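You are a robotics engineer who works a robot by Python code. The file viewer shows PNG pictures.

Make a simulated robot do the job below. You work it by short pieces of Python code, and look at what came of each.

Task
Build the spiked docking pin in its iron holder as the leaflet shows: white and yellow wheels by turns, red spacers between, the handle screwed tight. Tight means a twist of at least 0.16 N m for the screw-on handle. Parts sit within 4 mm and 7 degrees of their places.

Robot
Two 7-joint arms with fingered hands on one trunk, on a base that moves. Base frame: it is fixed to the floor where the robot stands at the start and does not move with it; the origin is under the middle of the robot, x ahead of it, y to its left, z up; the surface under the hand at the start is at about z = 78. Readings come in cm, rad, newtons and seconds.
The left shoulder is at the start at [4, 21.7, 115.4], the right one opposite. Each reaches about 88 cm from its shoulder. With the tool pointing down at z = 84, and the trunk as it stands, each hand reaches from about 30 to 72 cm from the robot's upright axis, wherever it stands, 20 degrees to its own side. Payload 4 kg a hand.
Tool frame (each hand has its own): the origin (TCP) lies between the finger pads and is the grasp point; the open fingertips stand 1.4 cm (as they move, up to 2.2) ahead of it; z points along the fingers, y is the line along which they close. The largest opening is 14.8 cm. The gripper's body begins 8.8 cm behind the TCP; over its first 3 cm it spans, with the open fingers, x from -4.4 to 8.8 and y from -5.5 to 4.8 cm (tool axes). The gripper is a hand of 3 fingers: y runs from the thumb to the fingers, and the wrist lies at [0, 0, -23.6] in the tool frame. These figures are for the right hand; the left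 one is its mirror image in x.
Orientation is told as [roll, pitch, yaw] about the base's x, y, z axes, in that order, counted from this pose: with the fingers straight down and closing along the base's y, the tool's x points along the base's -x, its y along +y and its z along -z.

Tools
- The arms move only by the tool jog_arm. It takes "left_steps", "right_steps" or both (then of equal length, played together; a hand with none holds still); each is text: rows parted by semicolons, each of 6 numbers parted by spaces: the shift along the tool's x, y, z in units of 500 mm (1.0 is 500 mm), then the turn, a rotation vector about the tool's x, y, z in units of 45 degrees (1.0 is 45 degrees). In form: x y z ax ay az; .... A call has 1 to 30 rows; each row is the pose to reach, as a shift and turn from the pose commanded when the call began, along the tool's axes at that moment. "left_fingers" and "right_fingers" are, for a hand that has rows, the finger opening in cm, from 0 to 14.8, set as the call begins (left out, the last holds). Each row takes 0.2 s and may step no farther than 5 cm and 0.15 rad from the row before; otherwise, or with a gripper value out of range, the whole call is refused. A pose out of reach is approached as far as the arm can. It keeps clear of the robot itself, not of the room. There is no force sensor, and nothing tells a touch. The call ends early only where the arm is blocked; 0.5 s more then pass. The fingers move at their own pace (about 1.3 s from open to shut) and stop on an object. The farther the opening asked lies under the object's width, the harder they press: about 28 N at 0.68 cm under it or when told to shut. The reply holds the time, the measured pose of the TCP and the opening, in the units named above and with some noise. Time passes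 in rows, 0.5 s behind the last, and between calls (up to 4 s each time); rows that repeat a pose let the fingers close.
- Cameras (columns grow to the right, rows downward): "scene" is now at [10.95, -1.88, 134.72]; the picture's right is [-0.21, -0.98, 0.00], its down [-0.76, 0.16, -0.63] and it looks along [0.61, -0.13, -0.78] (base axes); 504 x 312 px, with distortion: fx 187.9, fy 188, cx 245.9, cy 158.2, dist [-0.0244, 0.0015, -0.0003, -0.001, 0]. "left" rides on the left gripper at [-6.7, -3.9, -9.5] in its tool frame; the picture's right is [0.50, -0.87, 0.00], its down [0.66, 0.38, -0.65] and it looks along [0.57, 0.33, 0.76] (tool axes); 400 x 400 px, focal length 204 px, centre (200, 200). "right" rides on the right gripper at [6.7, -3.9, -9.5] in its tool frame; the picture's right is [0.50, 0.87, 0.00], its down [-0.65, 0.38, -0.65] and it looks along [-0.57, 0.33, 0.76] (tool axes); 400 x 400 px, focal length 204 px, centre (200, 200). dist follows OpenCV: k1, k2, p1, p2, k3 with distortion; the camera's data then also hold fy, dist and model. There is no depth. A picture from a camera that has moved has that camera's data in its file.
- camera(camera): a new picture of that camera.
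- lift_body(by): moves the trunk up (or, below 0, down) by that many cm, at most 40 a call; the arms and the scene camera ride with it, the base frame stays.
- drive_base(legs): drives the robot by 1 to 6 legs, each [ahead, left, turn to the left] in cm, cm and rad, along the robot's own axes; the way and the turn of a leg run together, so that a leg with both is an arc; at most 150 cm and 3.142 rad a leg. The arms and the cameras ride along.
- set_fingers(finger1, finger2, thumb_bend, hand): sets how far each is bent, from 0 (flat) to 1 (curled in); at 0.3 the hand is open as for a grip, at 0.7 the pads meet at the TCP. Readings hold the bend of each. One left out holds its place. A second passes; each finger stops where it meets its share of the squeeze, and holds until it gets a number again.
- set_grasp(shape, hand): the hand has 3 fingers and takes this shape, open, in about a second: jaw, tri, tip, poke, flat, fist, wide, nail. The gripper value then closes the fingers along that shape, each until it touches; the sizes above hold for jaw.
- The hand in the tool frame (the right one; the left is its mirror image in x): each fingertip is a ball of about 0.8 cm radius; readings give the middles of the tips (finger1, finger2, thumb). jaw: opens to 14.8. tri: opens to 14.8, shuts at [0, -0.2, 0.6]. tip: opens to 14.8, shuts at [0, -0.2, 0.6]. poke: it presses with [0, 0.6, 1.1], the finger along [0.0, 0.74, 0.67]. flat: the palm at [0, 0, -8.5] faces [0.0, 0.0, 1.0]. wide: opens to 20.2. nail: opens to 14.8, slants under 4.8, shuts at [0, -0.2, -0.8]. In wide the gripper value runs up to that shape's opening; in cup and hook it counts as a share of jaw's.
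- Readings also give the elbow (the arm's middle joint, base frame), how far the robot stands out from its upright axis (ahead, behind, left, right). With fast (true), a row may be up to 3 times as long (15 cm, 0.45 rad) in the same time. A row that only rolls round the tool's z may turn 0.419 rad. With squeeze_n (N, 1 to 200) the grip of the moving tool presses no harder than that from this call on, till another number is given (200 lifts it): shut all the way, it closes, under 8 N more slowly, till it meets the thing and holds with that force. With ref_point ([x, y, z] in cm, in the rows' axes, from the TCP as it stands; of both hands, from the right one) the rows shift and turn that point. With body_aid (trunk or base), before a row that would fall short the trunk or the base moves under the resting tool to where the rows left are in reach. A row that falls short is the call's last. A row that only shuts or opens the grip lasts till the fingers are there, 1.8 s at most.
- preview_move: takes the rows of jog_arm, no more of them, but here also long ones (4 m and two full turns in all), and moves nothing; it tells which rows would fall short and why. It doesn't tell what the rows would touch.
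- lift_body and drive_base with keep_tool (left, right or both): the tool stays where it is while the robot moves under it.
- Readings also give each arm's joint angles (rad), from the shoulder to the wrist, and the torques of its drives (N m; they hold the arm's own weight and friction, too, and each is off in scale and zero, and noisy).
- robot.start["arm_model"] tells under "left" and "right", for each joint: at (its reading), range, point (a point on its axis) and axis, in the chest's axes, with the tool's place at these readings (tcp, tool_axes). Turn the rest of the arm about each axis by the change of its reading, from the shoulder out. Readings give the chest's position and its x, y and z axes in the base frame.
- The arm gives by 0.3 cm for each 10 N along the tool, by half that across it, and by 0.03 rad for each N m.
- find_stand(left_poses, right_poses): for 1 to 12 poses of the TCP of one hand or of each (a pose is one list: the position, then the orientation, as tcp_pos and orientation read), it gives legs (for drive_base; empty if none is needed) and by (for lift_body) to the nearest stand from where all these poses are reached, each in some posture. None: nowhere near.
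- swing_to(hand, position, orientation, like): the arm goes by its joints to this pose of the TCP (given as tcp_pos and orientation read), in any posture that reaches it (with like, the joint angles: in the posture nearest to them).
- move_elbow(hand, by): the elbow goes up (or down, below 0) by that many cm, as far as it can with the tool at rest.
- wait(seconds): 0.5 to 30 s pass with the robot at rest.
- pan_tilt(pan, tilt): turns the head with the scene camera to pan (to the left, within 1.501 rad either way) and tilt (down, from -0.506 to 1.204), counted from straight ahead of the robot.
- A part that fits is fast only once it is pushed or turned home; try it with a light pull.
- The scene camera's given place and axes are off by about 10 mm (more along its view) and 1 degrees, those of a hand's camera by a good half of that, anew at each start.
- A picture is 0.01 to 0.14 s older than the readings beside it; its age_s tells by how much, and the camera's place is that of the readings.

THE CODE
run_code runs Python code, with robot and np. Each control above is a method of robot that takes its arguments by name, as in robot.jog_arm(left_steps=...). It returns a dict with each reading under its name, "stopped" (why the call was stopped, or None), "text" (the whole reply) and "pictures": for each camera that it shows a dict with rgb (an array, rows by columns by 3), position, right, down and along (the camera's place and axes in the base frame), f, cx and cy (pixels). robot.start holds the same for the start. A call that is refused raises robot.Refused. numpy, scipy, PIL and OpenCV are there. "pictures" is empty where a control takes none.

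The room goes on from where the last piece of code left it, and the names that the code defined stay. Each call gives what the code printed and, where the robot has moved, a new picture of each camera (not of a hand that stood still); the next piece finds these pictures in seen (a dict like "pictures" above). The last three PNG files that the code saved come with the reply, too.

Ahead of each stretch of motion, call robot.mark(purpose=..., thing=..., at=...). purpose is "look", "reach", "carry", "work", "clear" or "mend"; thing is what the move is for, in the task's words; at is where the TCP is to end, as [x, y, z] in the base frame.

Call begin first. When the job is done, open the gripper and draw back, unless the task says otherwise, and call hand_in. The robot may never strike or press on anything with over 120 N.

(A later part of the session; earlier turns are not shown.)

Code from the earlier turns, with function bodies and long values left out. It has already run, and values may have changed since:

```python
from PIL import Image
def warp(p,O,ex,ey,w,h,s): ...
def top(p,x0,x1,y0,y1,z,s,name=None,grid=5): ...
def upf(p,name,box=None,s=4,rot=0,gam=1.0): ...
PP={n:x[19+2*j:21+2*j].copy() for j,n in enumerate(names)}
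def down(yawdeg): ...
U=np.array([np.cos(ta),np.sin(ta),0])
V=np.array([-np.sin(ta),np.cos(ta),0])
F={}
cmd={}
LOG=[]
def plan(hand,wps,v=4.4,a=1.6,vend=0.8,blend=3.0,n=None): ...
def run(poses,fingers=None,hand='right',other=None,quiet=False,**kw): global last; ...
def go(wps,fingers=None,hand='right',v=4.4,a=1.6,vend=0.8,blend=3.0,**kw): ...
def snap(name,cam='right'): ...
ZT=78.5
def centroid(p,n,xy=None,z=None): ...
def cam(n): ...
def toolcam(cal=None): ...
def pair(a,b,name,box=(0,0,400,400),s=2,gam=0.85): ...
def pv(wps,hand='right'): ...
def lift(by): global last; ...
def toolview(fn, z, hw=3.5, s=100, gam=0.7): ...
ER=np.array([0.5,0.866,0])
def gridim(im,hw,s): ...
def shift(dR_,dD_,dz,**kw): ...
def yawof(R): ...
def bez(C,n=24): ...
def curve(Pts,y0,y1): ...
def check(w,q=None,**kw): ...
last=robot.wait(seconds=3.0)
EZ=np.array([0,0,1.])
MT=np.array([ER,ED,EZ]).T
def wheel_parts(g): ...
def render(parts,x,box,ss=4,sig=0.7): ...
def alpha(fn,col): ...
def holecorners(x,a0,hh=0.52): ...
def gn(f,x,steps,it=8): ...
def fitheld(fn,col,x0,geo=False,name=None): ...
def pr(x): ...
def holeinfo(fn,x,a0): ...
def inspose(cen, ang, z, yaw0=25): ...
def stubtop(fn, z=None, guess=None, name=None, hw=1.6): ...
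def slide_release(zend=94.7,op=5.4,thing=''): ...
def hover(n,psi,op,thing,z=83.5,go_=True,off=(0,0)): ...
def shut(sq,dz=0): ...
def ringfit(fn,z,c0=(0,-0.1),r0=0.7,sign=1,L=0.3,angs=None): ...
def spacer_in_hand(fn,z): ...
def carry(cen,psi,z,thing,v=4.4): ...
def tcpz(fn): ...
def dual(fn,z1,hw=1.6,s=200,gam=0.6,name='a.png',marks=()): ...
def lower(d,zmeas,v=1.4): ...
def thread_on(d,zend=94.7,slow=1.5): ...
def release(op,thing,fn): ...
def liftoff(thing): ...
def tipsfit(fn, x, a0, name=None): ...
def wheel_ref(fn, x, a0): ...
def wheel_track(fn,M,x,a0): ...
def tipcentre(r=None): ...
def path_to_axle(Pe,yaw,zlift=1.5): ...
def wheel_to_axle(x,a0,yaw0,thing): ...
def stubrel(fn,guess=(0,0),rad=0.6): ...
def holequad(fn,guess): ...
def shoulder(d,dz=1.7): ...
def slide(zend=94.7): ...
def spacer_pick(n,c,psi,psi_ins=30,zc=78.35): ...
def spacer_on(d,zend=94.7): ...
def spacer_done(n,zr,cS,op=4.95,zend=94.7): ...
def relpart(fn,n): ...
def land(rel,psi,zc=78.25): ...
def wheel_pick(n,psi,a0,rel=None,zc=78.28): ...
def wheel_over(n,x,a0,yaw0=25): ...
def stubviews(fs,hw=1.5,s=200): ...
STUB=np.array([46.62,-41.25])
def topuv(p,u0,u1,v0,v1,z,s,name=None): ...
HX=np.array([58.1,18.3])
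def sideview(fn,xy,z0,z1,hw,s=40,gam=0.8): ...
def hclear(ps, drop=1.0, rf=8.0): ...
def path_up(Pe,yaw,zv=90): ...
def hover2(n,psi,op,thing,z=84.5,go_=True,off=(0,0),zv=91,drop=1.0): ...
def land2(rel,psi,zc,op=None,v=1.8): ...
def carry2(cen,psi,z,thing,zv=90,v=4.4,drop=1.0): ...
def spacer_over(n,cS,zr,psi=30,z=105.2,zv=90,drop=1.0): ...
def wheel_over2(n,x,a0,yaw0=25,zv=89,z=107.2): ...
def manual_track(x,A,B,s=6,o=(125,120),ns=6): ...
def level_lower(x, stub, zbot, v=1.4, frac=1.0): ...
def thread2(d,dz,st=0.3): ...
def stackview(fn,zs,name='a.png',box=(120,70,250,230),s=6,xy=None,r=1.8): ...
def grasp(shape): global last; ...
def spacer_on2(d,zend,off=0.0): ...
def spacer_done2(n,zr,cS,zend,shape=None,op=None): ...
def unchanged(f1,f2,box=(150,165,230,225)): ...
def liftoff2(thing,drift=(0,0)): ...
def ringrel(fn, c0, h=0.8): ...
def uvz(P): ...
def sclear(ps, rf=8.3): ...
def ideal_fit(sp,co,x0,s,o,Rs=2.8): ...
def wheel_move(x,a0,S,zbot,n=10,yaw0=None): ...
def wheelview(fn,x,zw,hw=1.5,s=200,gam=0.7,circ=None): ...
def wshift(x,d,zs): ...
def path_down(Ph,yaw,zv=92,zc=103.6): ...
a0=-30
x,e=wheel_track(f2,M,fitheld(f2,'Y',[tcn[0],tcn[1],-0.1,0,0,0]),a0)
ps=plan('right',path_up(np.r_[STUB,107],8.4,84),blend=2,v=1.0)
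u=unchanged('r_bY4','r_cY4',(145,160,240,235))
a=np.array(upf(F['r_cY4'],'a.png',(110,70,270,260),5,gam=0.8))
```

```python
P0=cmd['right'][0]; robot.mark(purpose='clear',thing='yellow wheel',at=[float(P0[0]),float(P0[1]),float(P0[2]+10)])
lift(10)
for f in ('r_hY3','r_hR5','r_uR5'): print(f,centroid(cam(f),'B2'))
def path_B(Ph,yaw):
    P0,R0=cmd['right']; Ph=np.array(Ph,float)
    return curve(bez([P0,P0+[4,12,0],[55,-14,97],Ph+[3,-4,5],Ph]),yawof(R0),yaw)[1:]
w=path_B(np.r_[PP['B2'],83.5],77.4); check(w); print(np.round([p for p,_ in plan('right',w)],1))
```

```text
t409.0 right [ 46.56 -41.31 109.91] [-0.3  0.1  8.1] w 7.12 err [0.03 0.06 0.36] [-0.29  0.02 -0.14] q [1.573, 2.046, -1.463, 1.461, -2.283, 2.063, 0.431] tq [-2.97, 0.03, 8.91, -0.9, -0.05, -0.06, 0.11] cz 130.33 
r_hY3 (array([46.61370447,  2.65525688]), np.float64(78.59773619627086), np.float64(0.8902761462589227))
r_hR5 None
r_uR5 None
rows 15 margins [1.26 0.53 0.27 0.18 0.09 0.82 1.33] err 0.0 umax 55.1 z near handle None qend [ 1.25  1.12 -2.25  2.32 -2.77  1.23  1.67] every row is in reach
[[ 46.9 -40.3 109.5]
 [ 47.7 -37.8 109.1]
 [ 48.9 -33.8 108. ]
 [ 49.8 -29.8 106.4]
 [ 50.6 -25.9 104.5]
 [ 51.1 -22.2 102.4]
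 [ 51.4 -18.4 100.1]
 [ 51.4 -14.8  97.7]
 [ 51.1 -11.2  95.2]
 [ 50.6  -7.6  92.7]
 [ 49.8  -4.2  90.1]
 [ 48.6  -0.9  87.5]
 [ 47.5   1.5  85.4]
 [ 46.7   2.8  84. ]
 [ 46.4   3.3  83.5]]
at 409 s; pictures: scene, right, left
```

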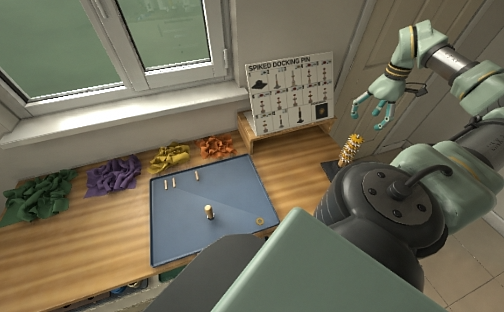

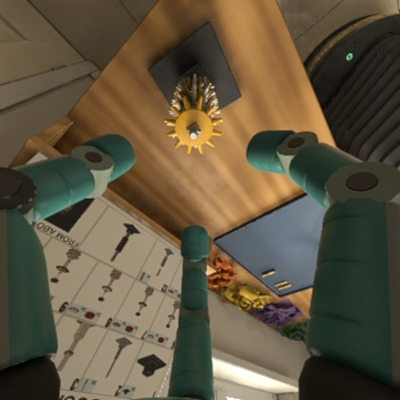

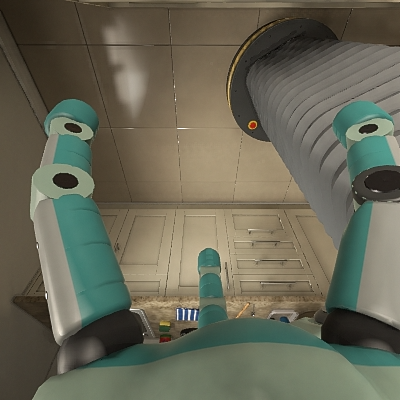

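```python
w2=w+[(np.r_[PP['B2'],78.4],None),(np.r_[PP['B2']+2.2*U[:2],78.4],None)]; print(pv(w2)[1][-300:])
robot.mark(purpose='reach',thing='washer',at=[float(PP['B2'][0]),float(PP['B2'][1]),78.7])
go(w,fingers=3.9,blend=2,vend=0.6,squeeze_n=10); fn='r_hB2'; snap(fn); c=centroid(cam(fn),'B2'); print(c); rel=relpart(fn,'B2')
p=dict(cam(fn)); p['rgb']=255*(p['rgb']/255.)**0.7
Image.fromarray(topuv(p,39,52,5,21,ZT+0.2,60)).save('b.png'); print('cam',uvz(p['position']),'part',c[0]@U[:2],c[0]@V[:2])
```

```text
every row is in reach
t413.2 right [46.4   3.43 83.75] [ 0.1  0.2 77.4] w 3.92 err [-0.    0.1   0.25] [-0.21  0.11  0.01] q [1.183, 1.145, -2.155, 2.349, -2.787, 1.292, 1.62] tq [12.51, 3.56, 5.18, 3.2, 0.22, -0.2, 0.28] cz 130.3 
(array([46.45171224,  3.32306504]), np.float64(78.59773619627086), np.float64(1.4286924599624504))
B2 rel [ 0.03 -0.07] via world [ 0.05 -0.11]
cam [47.8  6.9 93. ] part 44.608100420732804 13.37616195093077
at 413 s; pictures: scene, right, b.png
```

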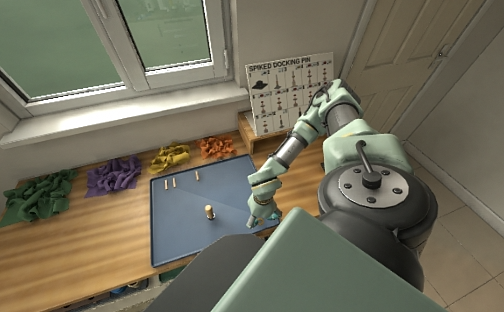

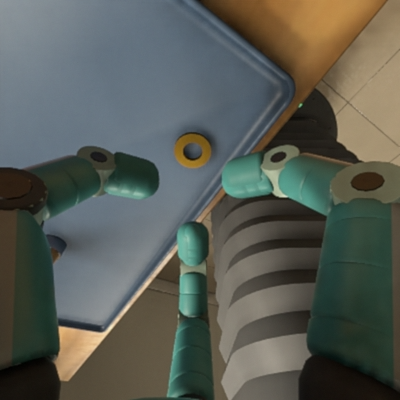

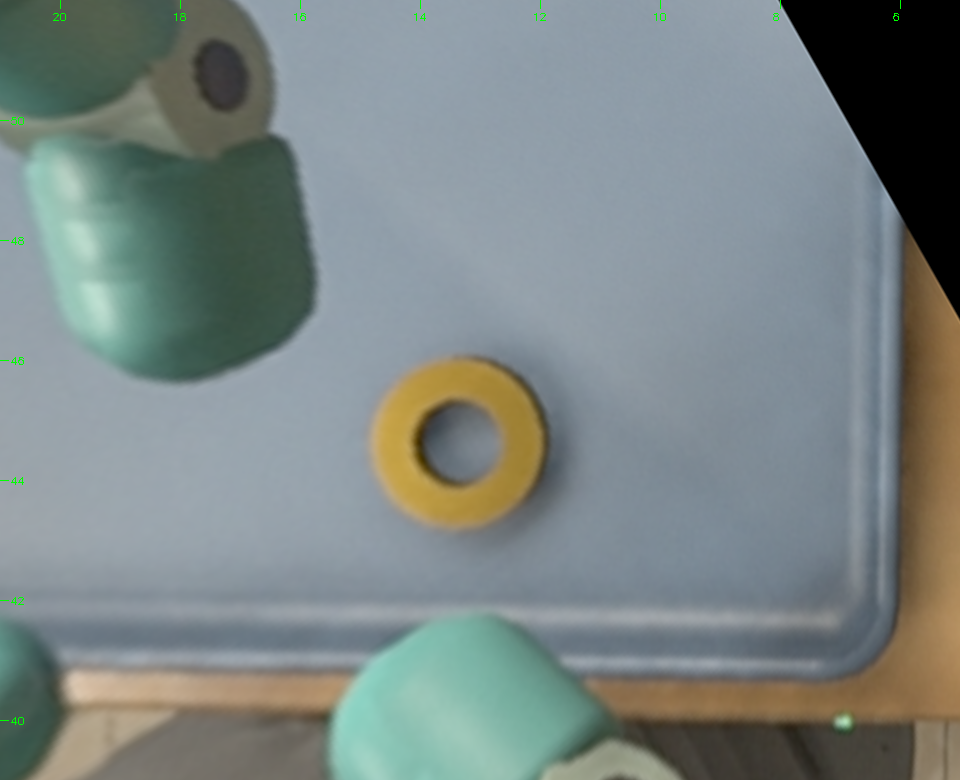

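```python
for i,(c_,r) in enumerate(LOG[:60]):
    P=r['right_tcp_pos']
    if P[1]>30 or (i>15 and i<40): print(i,np.round(c_[0],2),np.round(P,2),r['right_gripper_width'],r['right_fingertips'])
```

```text
10 [62.4 38.3 84. ] [62.41 38.28 84.25] 3.86 [[2.36, 1.34, -0.79], [-2.44, 1.39, -0.75], [0.01, -2.78, -0.84]]
11 [63.04 38.79 79.6 ] [62.99 38.87 80.34] 0.46 [[1.02, 0.58, 0.53], [-0.9, 0.61, 0.54], [0.04, -1.23, 0.62]]
12 [64.36 35.52 79.9 ] [64.27 35.51 80.07] 0.56 [[0.95, 0.64, 0.63], [-0.95, 0.63, 0.61], [0.04, -1.23, 0.62]]
13 [63.39 36.45 81.6 ] [63.41 36.47 81.84] 3.84 [[2.42, 1.4, -0.83], [-2.39, 1.41, -0.81], [0.02, -2.83, -0.85]]
14 [63.31 36.58 78.3 ] [63.24 36.7  78.47] 3.83 [[2.35, 1.36, -0.78], [-2.39, 1.41, -0.81], [0.02, -2.83, -0.85]]
15 [63.31 36.58 78.05] [63.21 36.66 78.44] 3.88 [[2.35, 1.36, -0.78], [-2.39, 1.41, -0.81], [0.02, -2.83, -0.85]]
16 [63.31 36.58 78.17] [63.26 36.77 78.51] 2.73 [[1.77, 1.01, -0.91], [-1.63, 0.94, -0.93], [-0.01, -2.11, -0.85]]
17 [63.31 36.58 83.17] [63.26 36.61 83.25] 2.27 [[1.61, 0.87, -0.87], [-1.49, 0.91, -0.85], [-0.01, -2.11, -0.85]]
18 [ 46.48 -41.81 104.8 ] [ 46.36 -41.71 104.99] 2.18 [[1.44, 0.86, -0.78], [-1.42, 0.93, -0.71], [0.03, -2.0, -0.85]]
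19 [ 46.5  -41.42 102.  ] [ 46.49 -41.34 102.16] 2.18 [[1.44, 0.86, -0.78], [-1.42, 0.93, -0.71], [0.03, -2.0, -0.85]]
20 [ 46.48 -41.46 100.9 ] [ 46.34 -41.33 101.13] 2.18 [[1.44, 0.86, -0.78], [-1.42, 0.93, -0.71], [0.03, -2.0, -0.85]]
21 [ 46.47 -41.41  95.1 ] [ 46.37 -41.23  95.27] 2.24 [[1.44, 0.86, -0.78], [-1.5, 0.89, -0.93], [0.03, -2.0, -0.85]]
22 [70.73 30.6  85.  ] [70.75 30.81 85.09] 6.78 [[3.59, 2.08, 0.57], [-3.63, 2.04, 0.6], [-0.04, -4.18, 0.61]]
23 [70.82 30.43 79.5 ] [70.82 30.54 79.93] 6.84 [[3.59, 2.08, 0.57], [-3.63, 2.04, 0.6], [-0.04, -4.18, 0.61]]
24 [70.82 30.43 79.7 ] [70.82 30.52 79.93] 5.39 [[3.04, 1.79, 0.58], [-3.08, 1.75, 0.61], [0.04, -3.42, 0.68]]
25 [70.82 30.43 79.7 ] [70.95 30.59 80.24] 3.29 [[2.69, 1.7, 0.63], [-2.32, 1.52, 0.66], [-0.07, -2.28, 0.8]]
26 [70.82 30.43 81.9 ] [70.73 30.47 82.13] 6.56 [[3.48, 2.12, 0.6], [-3.48, 2.14, 0.62], [0.0, -4.05, 0.59]]
27 [70.54 30.56 78.5 ] [70.62 30.58 78.91] 4.58 [[2.6, 1.49, -0.72], [-2.59, 1.51, -0.72], [0.01, -3.18, -0.47]]
28 [70.54 30.56 78.5 ] [70.63 30.57 78.95] 3.58 [[2.29, 1.39, -0.67], [-2.32, 1.39, -0.7], [-0.03, -2.64, -0.74]]
29 [70.54 30.56 79.5 ] [70.48 30.61 79.64] 5.95 [[3.23, 1.93, -0.03], [-3.33, 1.97, -0.06], [-0.03, -3.66, -0.24]]
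30 [70.58 30.53 78.75] [70.79 30.59 79.21] 5.88 [[3.29, 1.91, -0.2], [-3.19, 1.87, -0.14], [-0.03, -3.66, -0.24]]
31 [70.58 30.53 78.25] [70.64 30.61 78.64] 4.38 [[2.55, 1.4, -0.65], [-2.59, 1.32, -0.61], [0.03, -3.0, -0.59]]
32 [70.58 30.53 81.45] [70.69 30.42 81.65] 4.92 [[2.76, 1.73, -0.85], [-2.89, 1.77, -0.69], [-0.03, -3.25, -0.73]]
33 [70.52 30.56 78.2 ] [70.45 30.68 78.61] 4.91 [[2.92, 1.72, -0.7], [-2.84, 1.76, -0.67], [-0.03, -3.25, -0.73]]
34 [70.52 30.56 78.2 ] [70.5  30.71 78.68] 4.25 [[2.41, 1.32, -0.7], [-2.32, 1.25, -0.71], [-0.01, -3.16, -0.67]]
35 [70.52 30.56 81.4 ] [70.57 30.57 81.59] 3.27 [[2.26, 0.91, -0.44], [-2.17, 0.87, -0.29], [-0.07, -3.3, -0.74]]
36 [70.52 30.56 79.9 ] [70.58 30.59 80.06] 3.14 [[2.25, 0.83, -0.36], [-2.22, 0.76, -0.27], [0.04, -3.43, -0.72]]
37 [ 46.4  -40.87 107.3 ] [ 46.36 -40.82 107.49] 3.14 [[2.25, 0.83, -0.36], [-2.22, 0.76, -0.27], [-0.06, -3.33, -0.66]]
38 [ 46.56 -40.82 102.3 ] [ 46.51 -40.75 102.54] 3.14 [[2.25, 0.83, -0.36], [-2.24, 0.71, -0.24], [-0.06, -3.33, -0.66]]
39 [ 46.49 -40.85 101.65] [ 46.4  -40.73 101.92] 3.14 [[2.25, 0.83, -0.36], [-2.24, 0.71, -0.24], [-0.06, -3.33, -0.66]]
43 [78.31 33.19 83.5 ] [78.27 33.31 83.8 ] 4.07 [[2.38, 1.38, -0.79], [-2.62, 1.39, -0.8], [-0.03, -2.84, -0.79]]
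44 [78.24 33.01 78.25] [78.24 33.11 78.46] 4.07 [[2.38, 1.38, -0.79], [-2.62, 1.39, -0.8], [-0.03, -2.84, -0.79]]
45 [78.24 33.01 78.25] [78.23 33.13 78.48] 2.53 [[1.7, 1.02, -0.83], [-1.81, 0.98, -0.72], [0.01, -2.1, -0.82]]
59 [57.74 36.6  83.5 ] [57.66 36.83 83.73] 4.98 [[2.78, 1.7, -0.69], [-2.77, 1.63, -0.69], [0.06, -3.29, -0.78]]
at 413 s; pictures: none, as the robot has not moved
```

```python
Pg=np.r_[cmd['right'][0][:2]+rel+0.08*U[:2],78.17]
go([(Pg+[0,0,2.0],down(77.4)),(Pg,None)],fingers=3.4,v=1.5,a=0.6,vend=0.15,blend=1); print(last['right_fingertips'])
fn='r_lB2'; snap(fn); z=tcpz(fn)-ZT-0.2; print(z,ringfit(fn,z,(0,0),0.75,1)); Image.fromarray(gridim(toolview(fn,z,6,80),6,80)).save('a.png')
```

```text
t414.8 right [46.51  3.26 78.55] [ 0.1  0.2 77.4] w 3.34 err [0.   0.02 0.38] [-0.21  0.11  0.01] q [1.045, 1.075, -2.126, 2.19, -2.826, 1.182, 1.665] tq [12.0, 4.09, 4.64, 2.86, -0.02, -0.17, 0.31] cz 130.3 
[[2.25, 1.16, -0.77], [-2.17, 1.26, -0.81], [-0.03, -2.51, -0.76]]
-0.1093885272339577 (array([0.16906518, 0.22839612]), np.float64(0.7374858022328908), np.float64(0.012958057835874559))
at 415 s; pictures: scene, right, a.png
```

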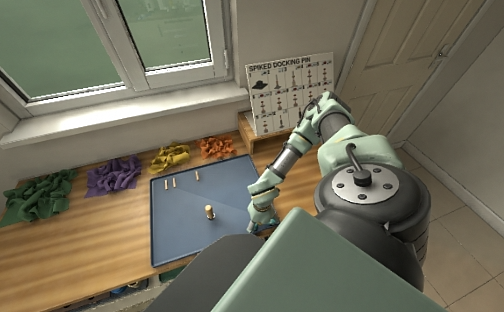

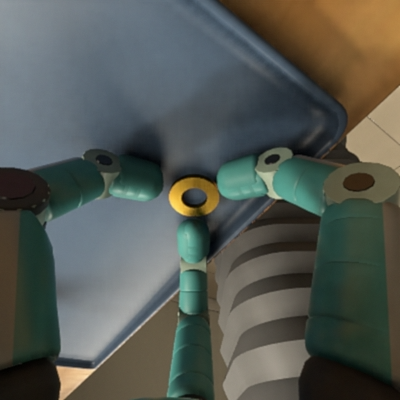

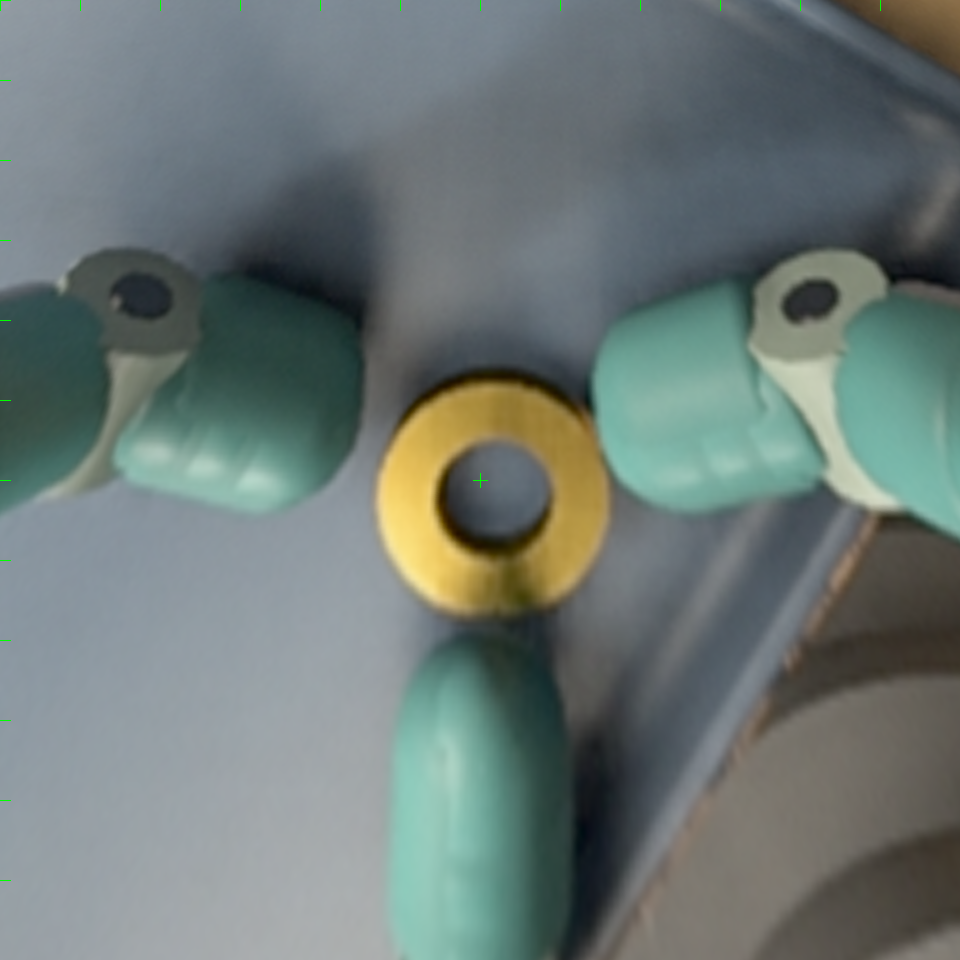

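```python
shut(5); snap('r_gB2')
robot.mark(purpose='carry',thing='washer',at=[float(STUB[0]),float(STUB[1]),104.5])
P0,R0_=cmd['right']; run([(P0+[0,0,z],R0_) for z in (0.5,1.2,2.0,2.8,3.6)]); print(last['right_fingertips'],tipcentre()); snap('r_uB2')
Image.fromarray(np.hstack([gridim(toolview(f,-0.15,3.2,110),3.2,110) for f in ('r_gB2','r_uB2')])).save('a.png')
```

```text
t415.6 right [46.62  3.47 78.55] [ 0.1  0.2 77.4] w 2.21 err [0.11 0.23 0.38] [-0.21  0.11  0.01] q [1.045, 1.077, -2.126, 2.192, -2.826, 1.182, 1.665] tq [12.83, 4.67, 3.94, 3.23, 0.08, -0.16, 0.27] cz 130.3 
[[1.77, 1.03, -0.67], [-1.65, 1.01, -0.73], [0.01, -1.97, -0.85]]
ball heights [0.72, 0.78, 0.9]
t417.2 right [46.71  3.38 82.09] [ 0.1  0.2 77.4] w 2.25 err [0.2  0.14 0.32] [-0.21  0.11  0.01] q [1.124, 1.126, -2.133, 2.288, -2.798, 1.25, 1.625] tq [12.72, 2.91, 4.21, 3.27, 0.19, -0.18, 0.25] cz 130.55 
[[1.6, 0.96, -0.73], [-1.6, 0.99, -0.91], [0.01, -1.97, -0.85]] [-0.   -0.01 -0.83]
at 417 s; pictures: scene, right, a.png
```

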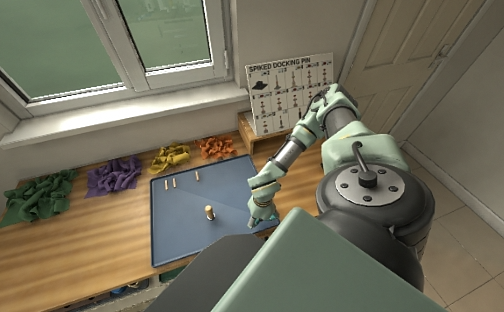

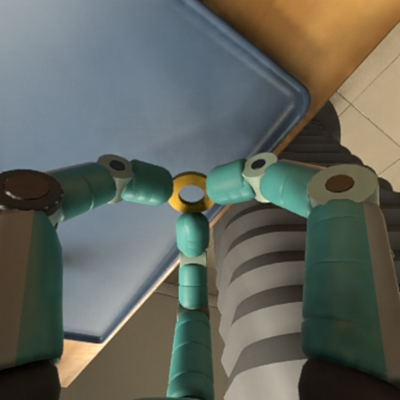

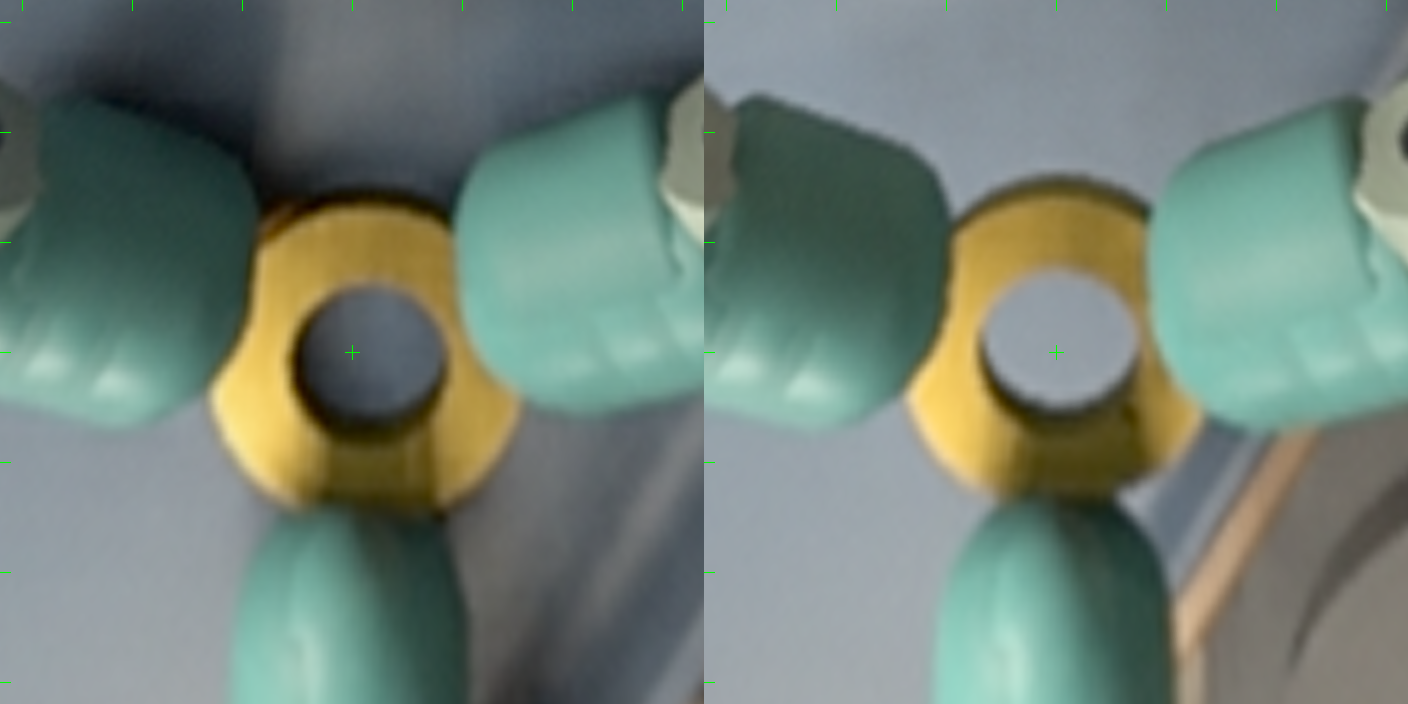

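```python
zr=-0.15; cS,r_,e_=ringfit('r_uB2',zr,(0,0),0.75,1); print(cS,r_,e_); cS=np.array([0.02,-0.02])
P0,R0=cmd['right']; Pe=np.r_[np.array([46.56,-41.37])-(down(30)@MT@np.r_[cS,0])[:2],104.6]
w=curve(bez([P0,P0+[3,-4,6],[55,-14,102],Pe+[3,12,4],Pe]),yawof(R0),30)[1:]; check(w); ps=plan('right',w,v=4.2,a=0.9,vend=0.5,blend=2)
print(min(p[2] for p,_ in ps if np.linalg.norm(p[:2]-STUB)<11))
assert min(p[2] for p,_ in ps if np.linalg.norm(p[:2]-STUB)<11)>103
robot.mark(purpose='carry',thing='washer',at=list(map(float,Pe))); run(ps); print(last['right_fingertips']); snap('r_aB2'); dual('r_aB2',zr,hw=2.2,s=145)
```

```text
[-0.02152134  0.03313506] 0.7030499190665953 0.016877403108521483
rows 16 margins [1.48 0.52 0.45 0.19 0.09 1.13 1.41] err 0.0 umax 54.8 z near handle None qend [ 1.41  2.03 -1.61  1.44 -1.98  1.67  0.22] every row is in reach
104.59999999999998
t422.2 right [ 46.41 -41.26 104.9 ] [-0.1 -0.2 30. ] w 2.19 err [-0.18  0.1   0.3 ] [ 0.02 -0.26 -0.03] q [1.475, 2.047, -1.607, 1.461, -2.049, 1.742, 0.201] tq [-3.3, 0.93, 8.72, -1.72, 0.03, -0.09, 0.23] cz 130.27 
[[1.71, 0.81, -0.8], [-1.61, 0.81, -0.83], [0.01, -1.81, -0.87]]
at 422 s; pictures: scene, right, a.png
```

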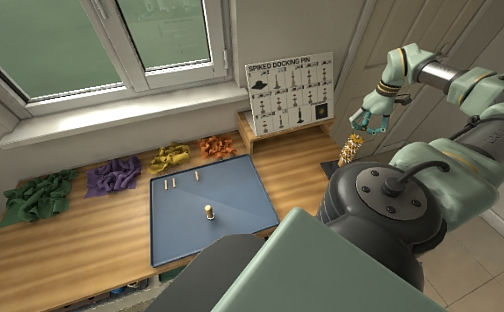

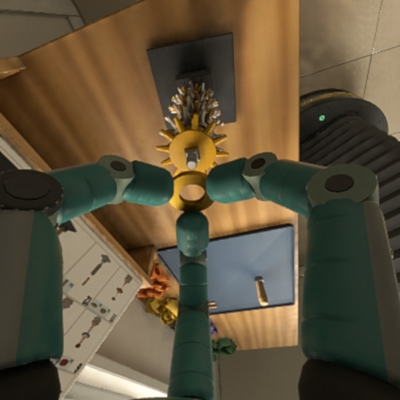

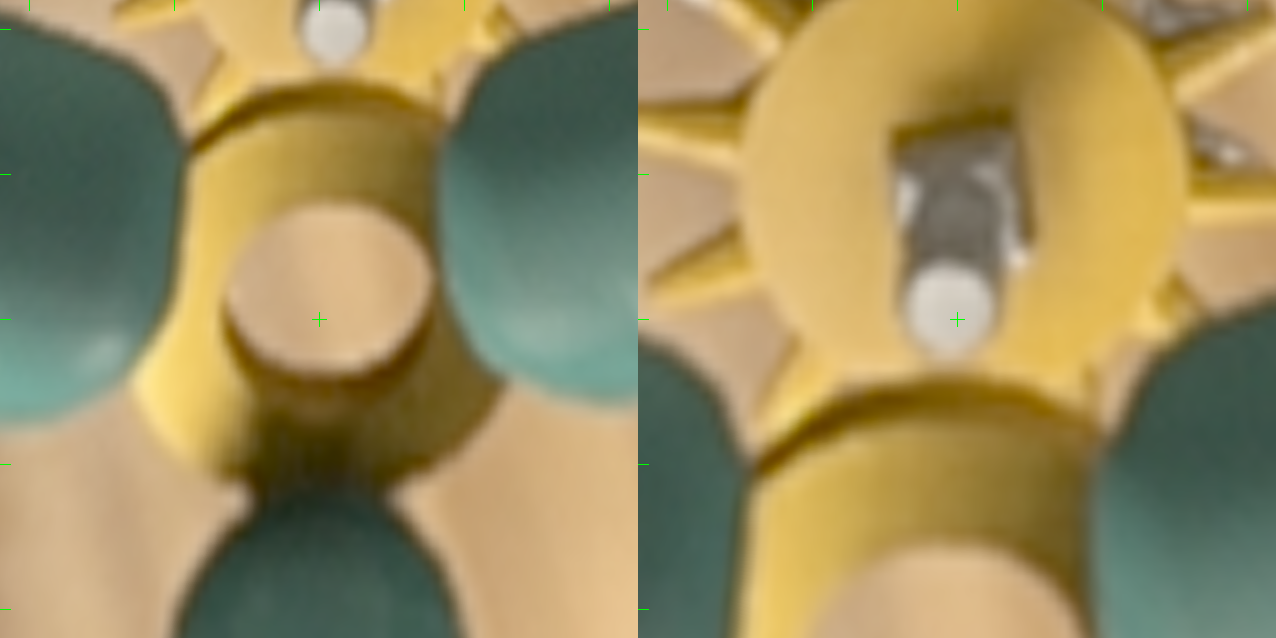

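```python
P0,R0_=cmd['right']; Pn=shift(-0.11,0.03,0); zs=[104.1,103.1,102.0,101.2,100.7,100.35,100.05,99.85]
run([(np.r_[P0[:2]+(Pn-P0)[:2]*f,z],R0_) for z,f in zip(zs,[0.5,0.9]+[1]*9)]); print(last['right_fingertips']); snap('r_dB2')
Image.fromarray(np.hstack([gridim(toolview(f,-0.15,3.2,110),3.2,110) for f in ('r_aB2','r_dB2')])).save('a.png')
```

```text
t424.1 right [ 46.66 -41.15 100.14] [-0.1 -0.2 30. ] w 2.2 err [-0.04  0.24  0.29] [ 0.02 -0.26 -0.03] q [1.583, 2.028, -1.792, 1.436, -2.028, 1.618, 0.255] tq [-1.69, -0.35, 7.85, -0.83, 0.14, -0.27, 0.29] cz 130.35 
[[1.62, 0.94, -0.79], [-1.61, 0.81, -0.83], [0.01, -1.81, -0.87]]
at 424 s; pictures: scene, right, a.png
```

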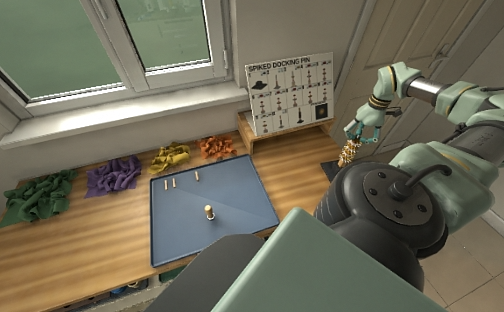

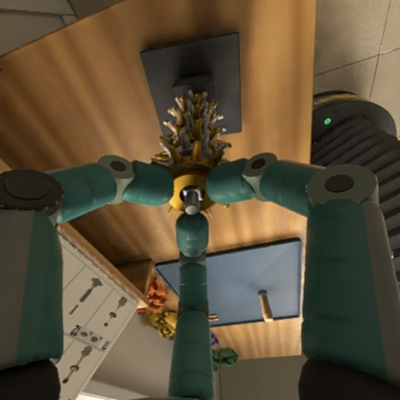

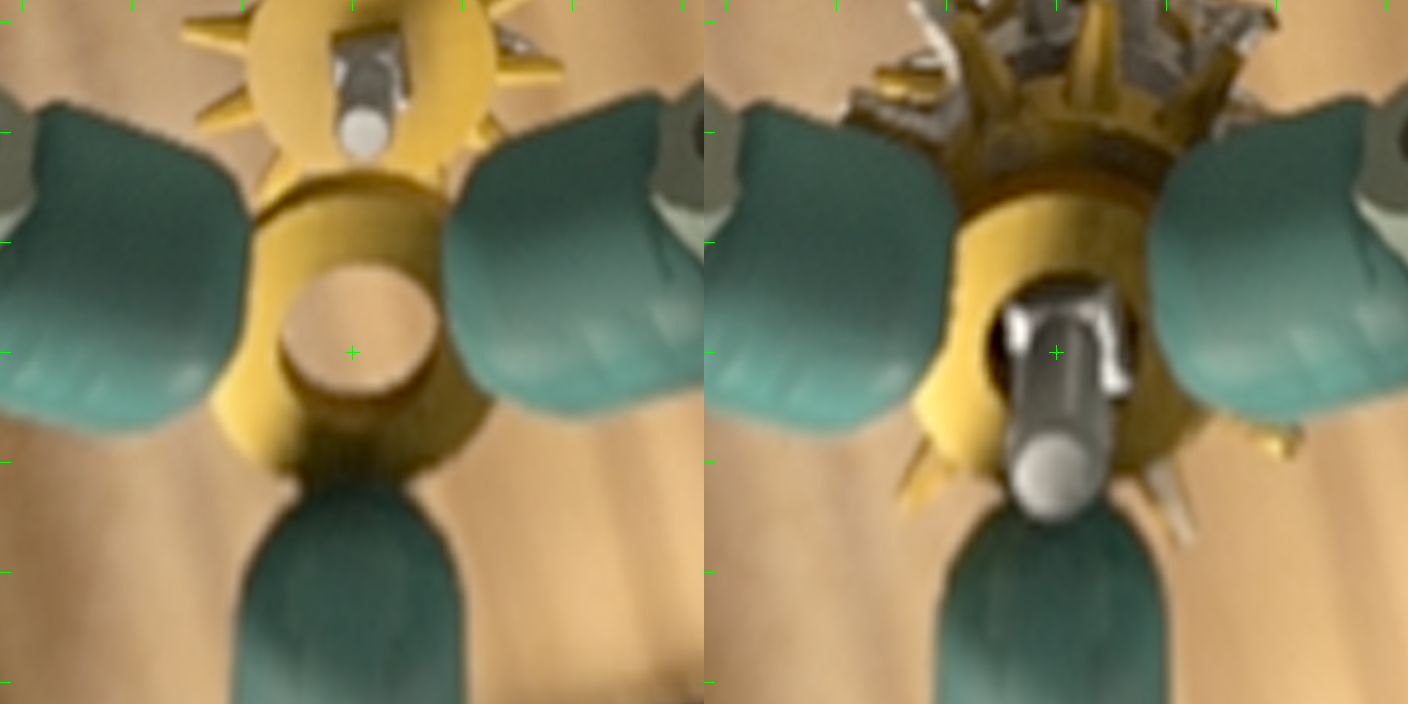

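```python
release(6.0,'washer','r_fB2')
Image.fromarray(np.hstack([gridim(toolview('r_fY4',tcpz('r_fY4')-99.8,3.2,110),3.2,110),gridim(toolview('r_fB2',tcpz('r_fB2')-100.0,3.2,110),3.2,110)])).save('a.png')
upf(F['r_fB2'],'b.png',(140,140,250,240),9,gam=0.8)
```

```text
opening 5.93
at 426 s; pictures: scene, right, a.png, b.png
```

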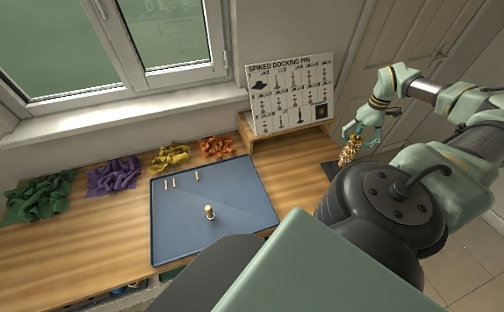

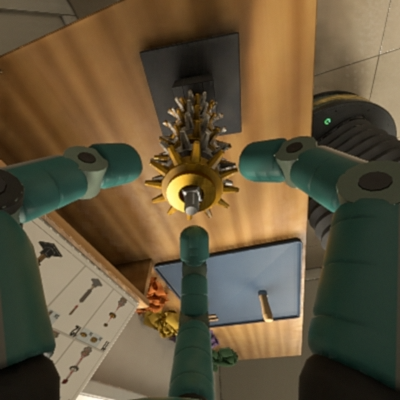

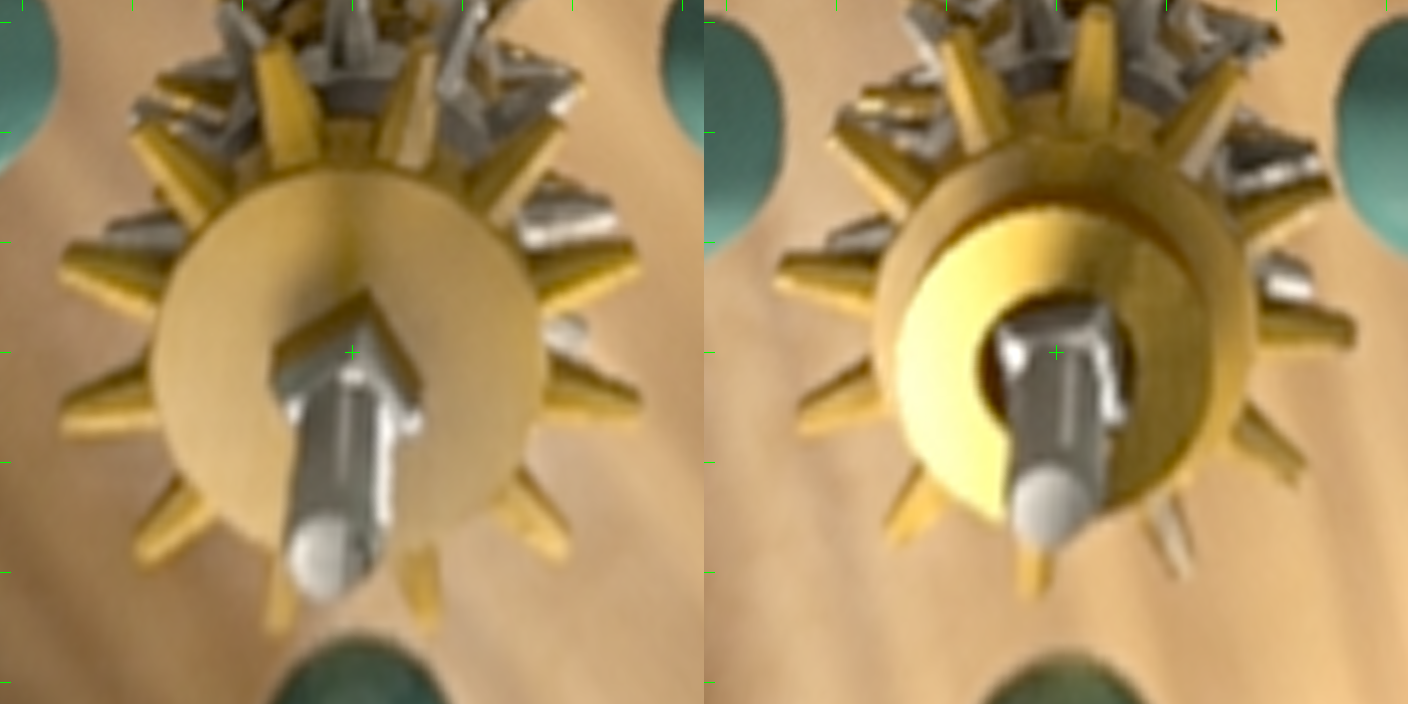

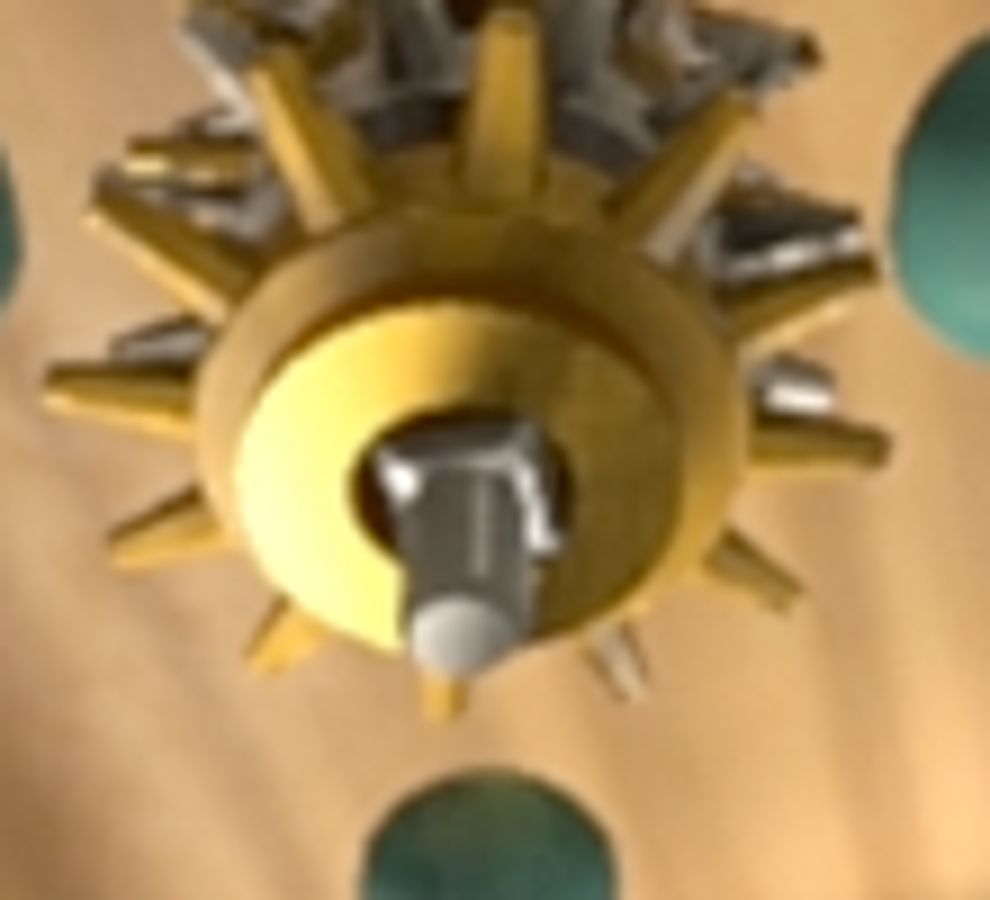

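```python
def leafview(fn,s=22):
    p=dict(cam(fn)); p['rgb']=255*(p['rgb']/255.)**0.8
    up_=np.r_[0.26*U[:2],0.966]; O=np.r_[78.7*U[:2]+2.5*V[:2],90.3]+30*up_
    return warp(p,O,-np.r_[V[:2],0],-up_,42,31,s)
snap('r_k1'); ims=[leafview(f,18) for f in ('r_fY4','r_bY2','r_aY4','r_fY2')]
Image.fromarray(np.vstack([np.hstack(ims[:2]),np.hstack(ims[2:])])).save('a.png')
```

```text
at 426 s; pictures: a.png
```

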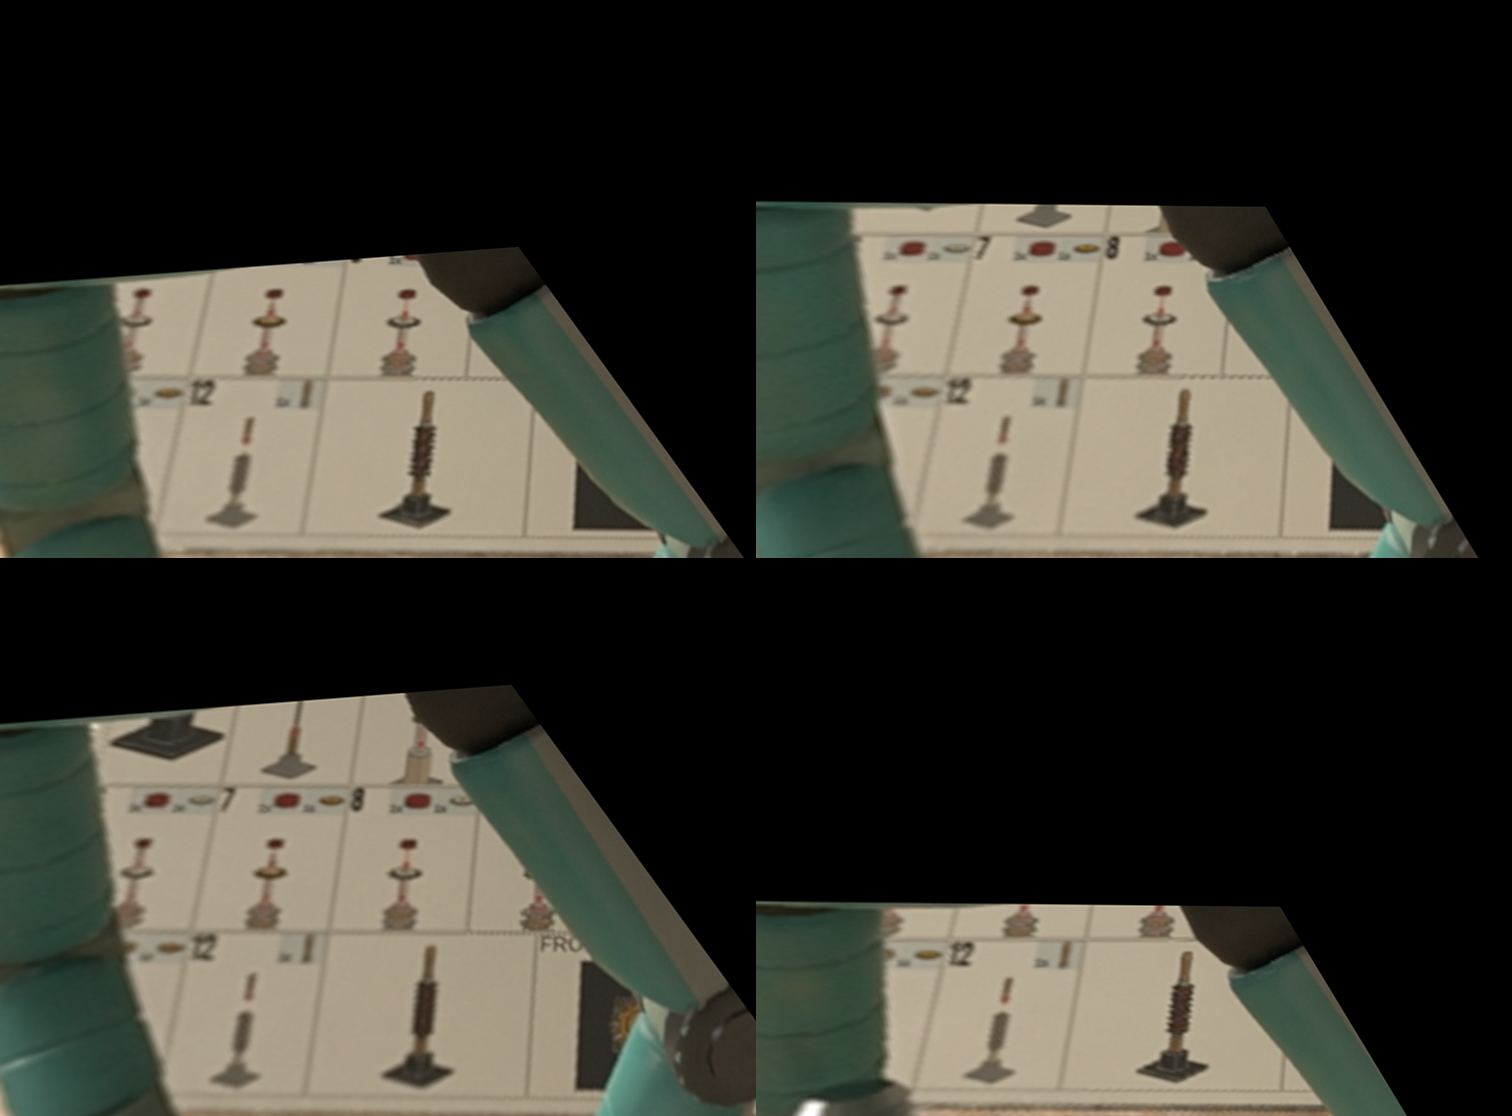

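```python
ims=[]
for f in ('r_hR3','r_hR4','r_hY2','r_uY2'):
    p=dict(cam(f)); p['rgb']=255*(p['rgb']/255.)**0.9; ims.append(top(p,56,60.2,16.2,20.4,86.9,80,grid=1))
Image.fromarray(np.hstack(ims)).save('a.png')
Image.fromarray(np.hstack([sideview(f,HX,77.5,88,2.5,70) for f in ('r_uY3','r_hY3','r_uW3','r_hR6')])).save('b.png')
```

```text
at 426 s; pictures: a.png, b.png
```

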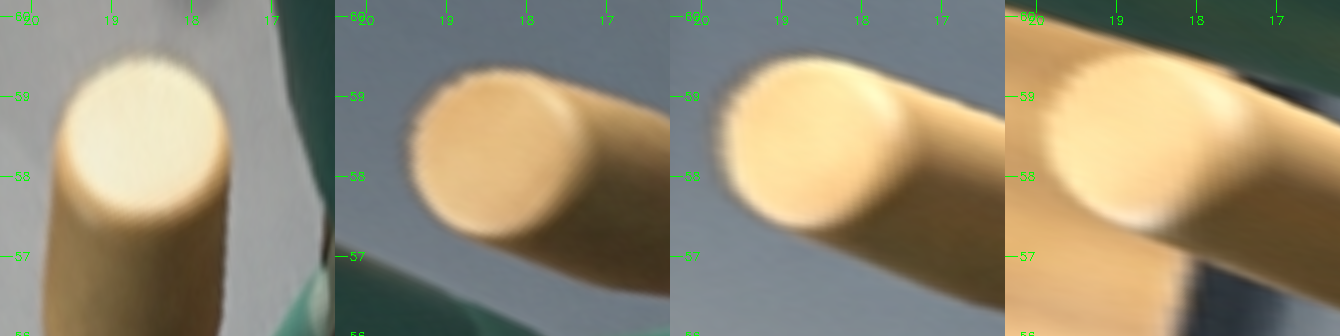

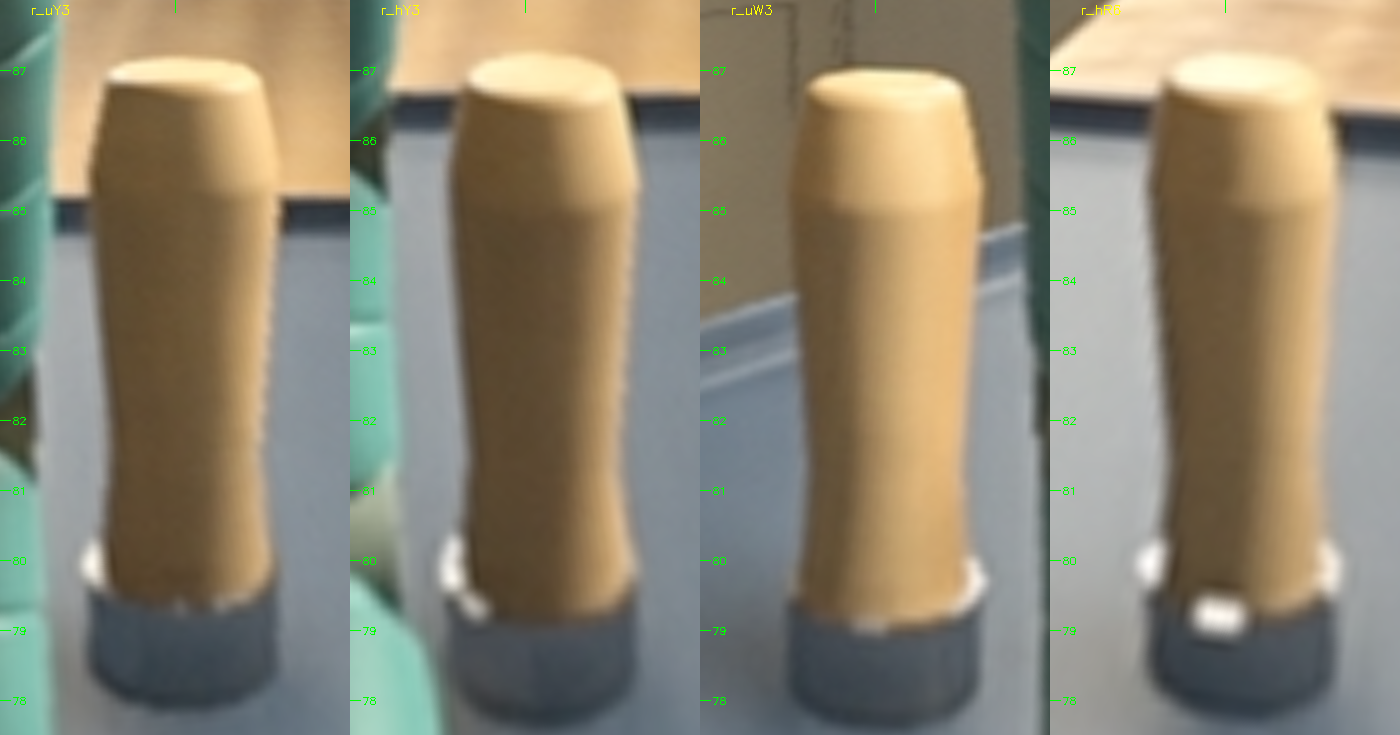

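```python
HX=np.array([58.35,18.4])
w=path_down(np.r_[HX,82.7],130,92,zc=104.5); check(w); ps=plan('right',w,blend=2,vend=0.5); print(np.round([np.r_[p,yawof(R)] for p,R in ps],1))
```

```text
rows 22 margins [1.41 0.54 0.8  0.29 0.33 1.05 2.59] err 0.0 umax 58.8 z near handle 82.7 qend [ 1.06  0.73 -1.7   1.88 -2.53  1.51  0.41] every row is in reach
[[ 46.7 -41.4 100.9  30. ]
 [ 46.7 -41.4 103.6  30. ]
 [ 48.  -39.6 106.5  32.8]
 [ 50.1 -35.9 107.1  37.4]
 [ 51.9 -32.1 107.1  43. ]
 [ 53.4 -28.1 106.8  49.3]
 [ 54.7 -24.  106.4  56.3]
 [ 55.8 -20.  105.8  63.8]
 [ 56.7 -15.9 105.2  71.4]
 [ 57.4 -11.9 104.5  79. ]
 [ 57.9  -8.  103.7  86.7]
 [ 58.3  -3.9 102.8  94.3]
 [ 58.6   0.2 101.8 101.8]
 [ 58.7   4.3 100.7 108.9]
 [ 58.7   8.3  99.3 115.5]
 [ 58.6  12.3  97.6 121.2]
 [ 58.4  15.9  95.4 126.1]
 [ 58.3  18.3  92.1 129.7]
 [ 58.4  18.4  87.9 130. ]
 [ 58.4  18.4  84.9 130. ]
 [ 58.4  18.4  83.2 130. ]
 [ 58.4  18.4  82.7 130. ]]
at 426 s; pictures: scene
```

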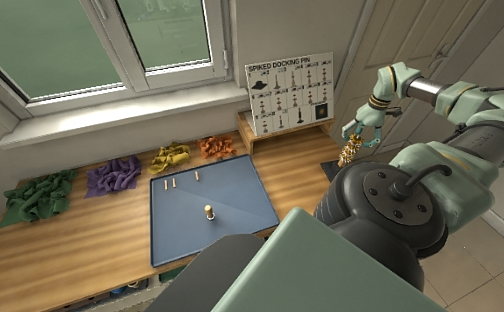

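```python
grasp('jaw')
robot.mark(purpose='reach',thing='screw-on handle',at=[58.35,18.4,82.9])
go(w,fingers=7.0,blend=2,vend=0.5,squeeze_n=15); print(last['right_fingertips']); snap('r_hH')
def axview(fn,c=(0,0),z0=-5.5,z1=6,hw=3,s=70,gam=0.8):
    # picture rectified on the upright tool plane that faces the camera
    p=toolcam(); p['rgb']=255*(F[fn]['rgb']/255.)**gam
    return warp(p,MT@np.array([c[0]-hw,c[1],z0]),ER,EZ,2*hw,z1-z0,s).copy()
z=tcpz('r_hH'); Image.fromarray(np.hstack([gridim(toolview('r_hH',z-78.5,3,110),3,110),gridim(toolview('r_hH',z-86.95,3,110),3,110)])).save('a.png'); upf(F['r_hH'],'b.png',(100,90,290,380),3.5,gam=0.8); print(z)
```

```text
t426.6 right [ 46.64 -41.16 100.1 ] [-0.1 -0.2 30. ] w 13.79 err [-0.06  0.23  0.25] [ 0.02 -0.26 -0.03] q [1.583, 2.028, -1.796, 1.436, -2.028, 1.616, 0.255] tq [-2.23, -0.68, 8.13, -1.17, 0.09, -0.25, 0.2] cz 130.35 
[[6.91, 3.96, 0.57], [-6.86, 3.97, 0.61], [-0.03, -8.1, 0.63]]
t432.4 right [58.36 18.56 82.92] [ -0.2   0.2 130. ] w 6.98 err [0.01 0.16 0.22] [-0.03 -0.32  0.  ] q [1.065, 0.731, -1.702, 1.909, -2.55, 1.515, 0.429] tq [20.06, 2.93, 7.41, 2.15, 0.16, -0.19, 0.19] cz 130.71 
[[3.73, 2.2, 0.6], [-3.72, 2.14, 0.62], [0.01, -4.34, 0.57]]
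82.90849296285492
at 432 s; pictures: scene, right, a.png, b.png
```

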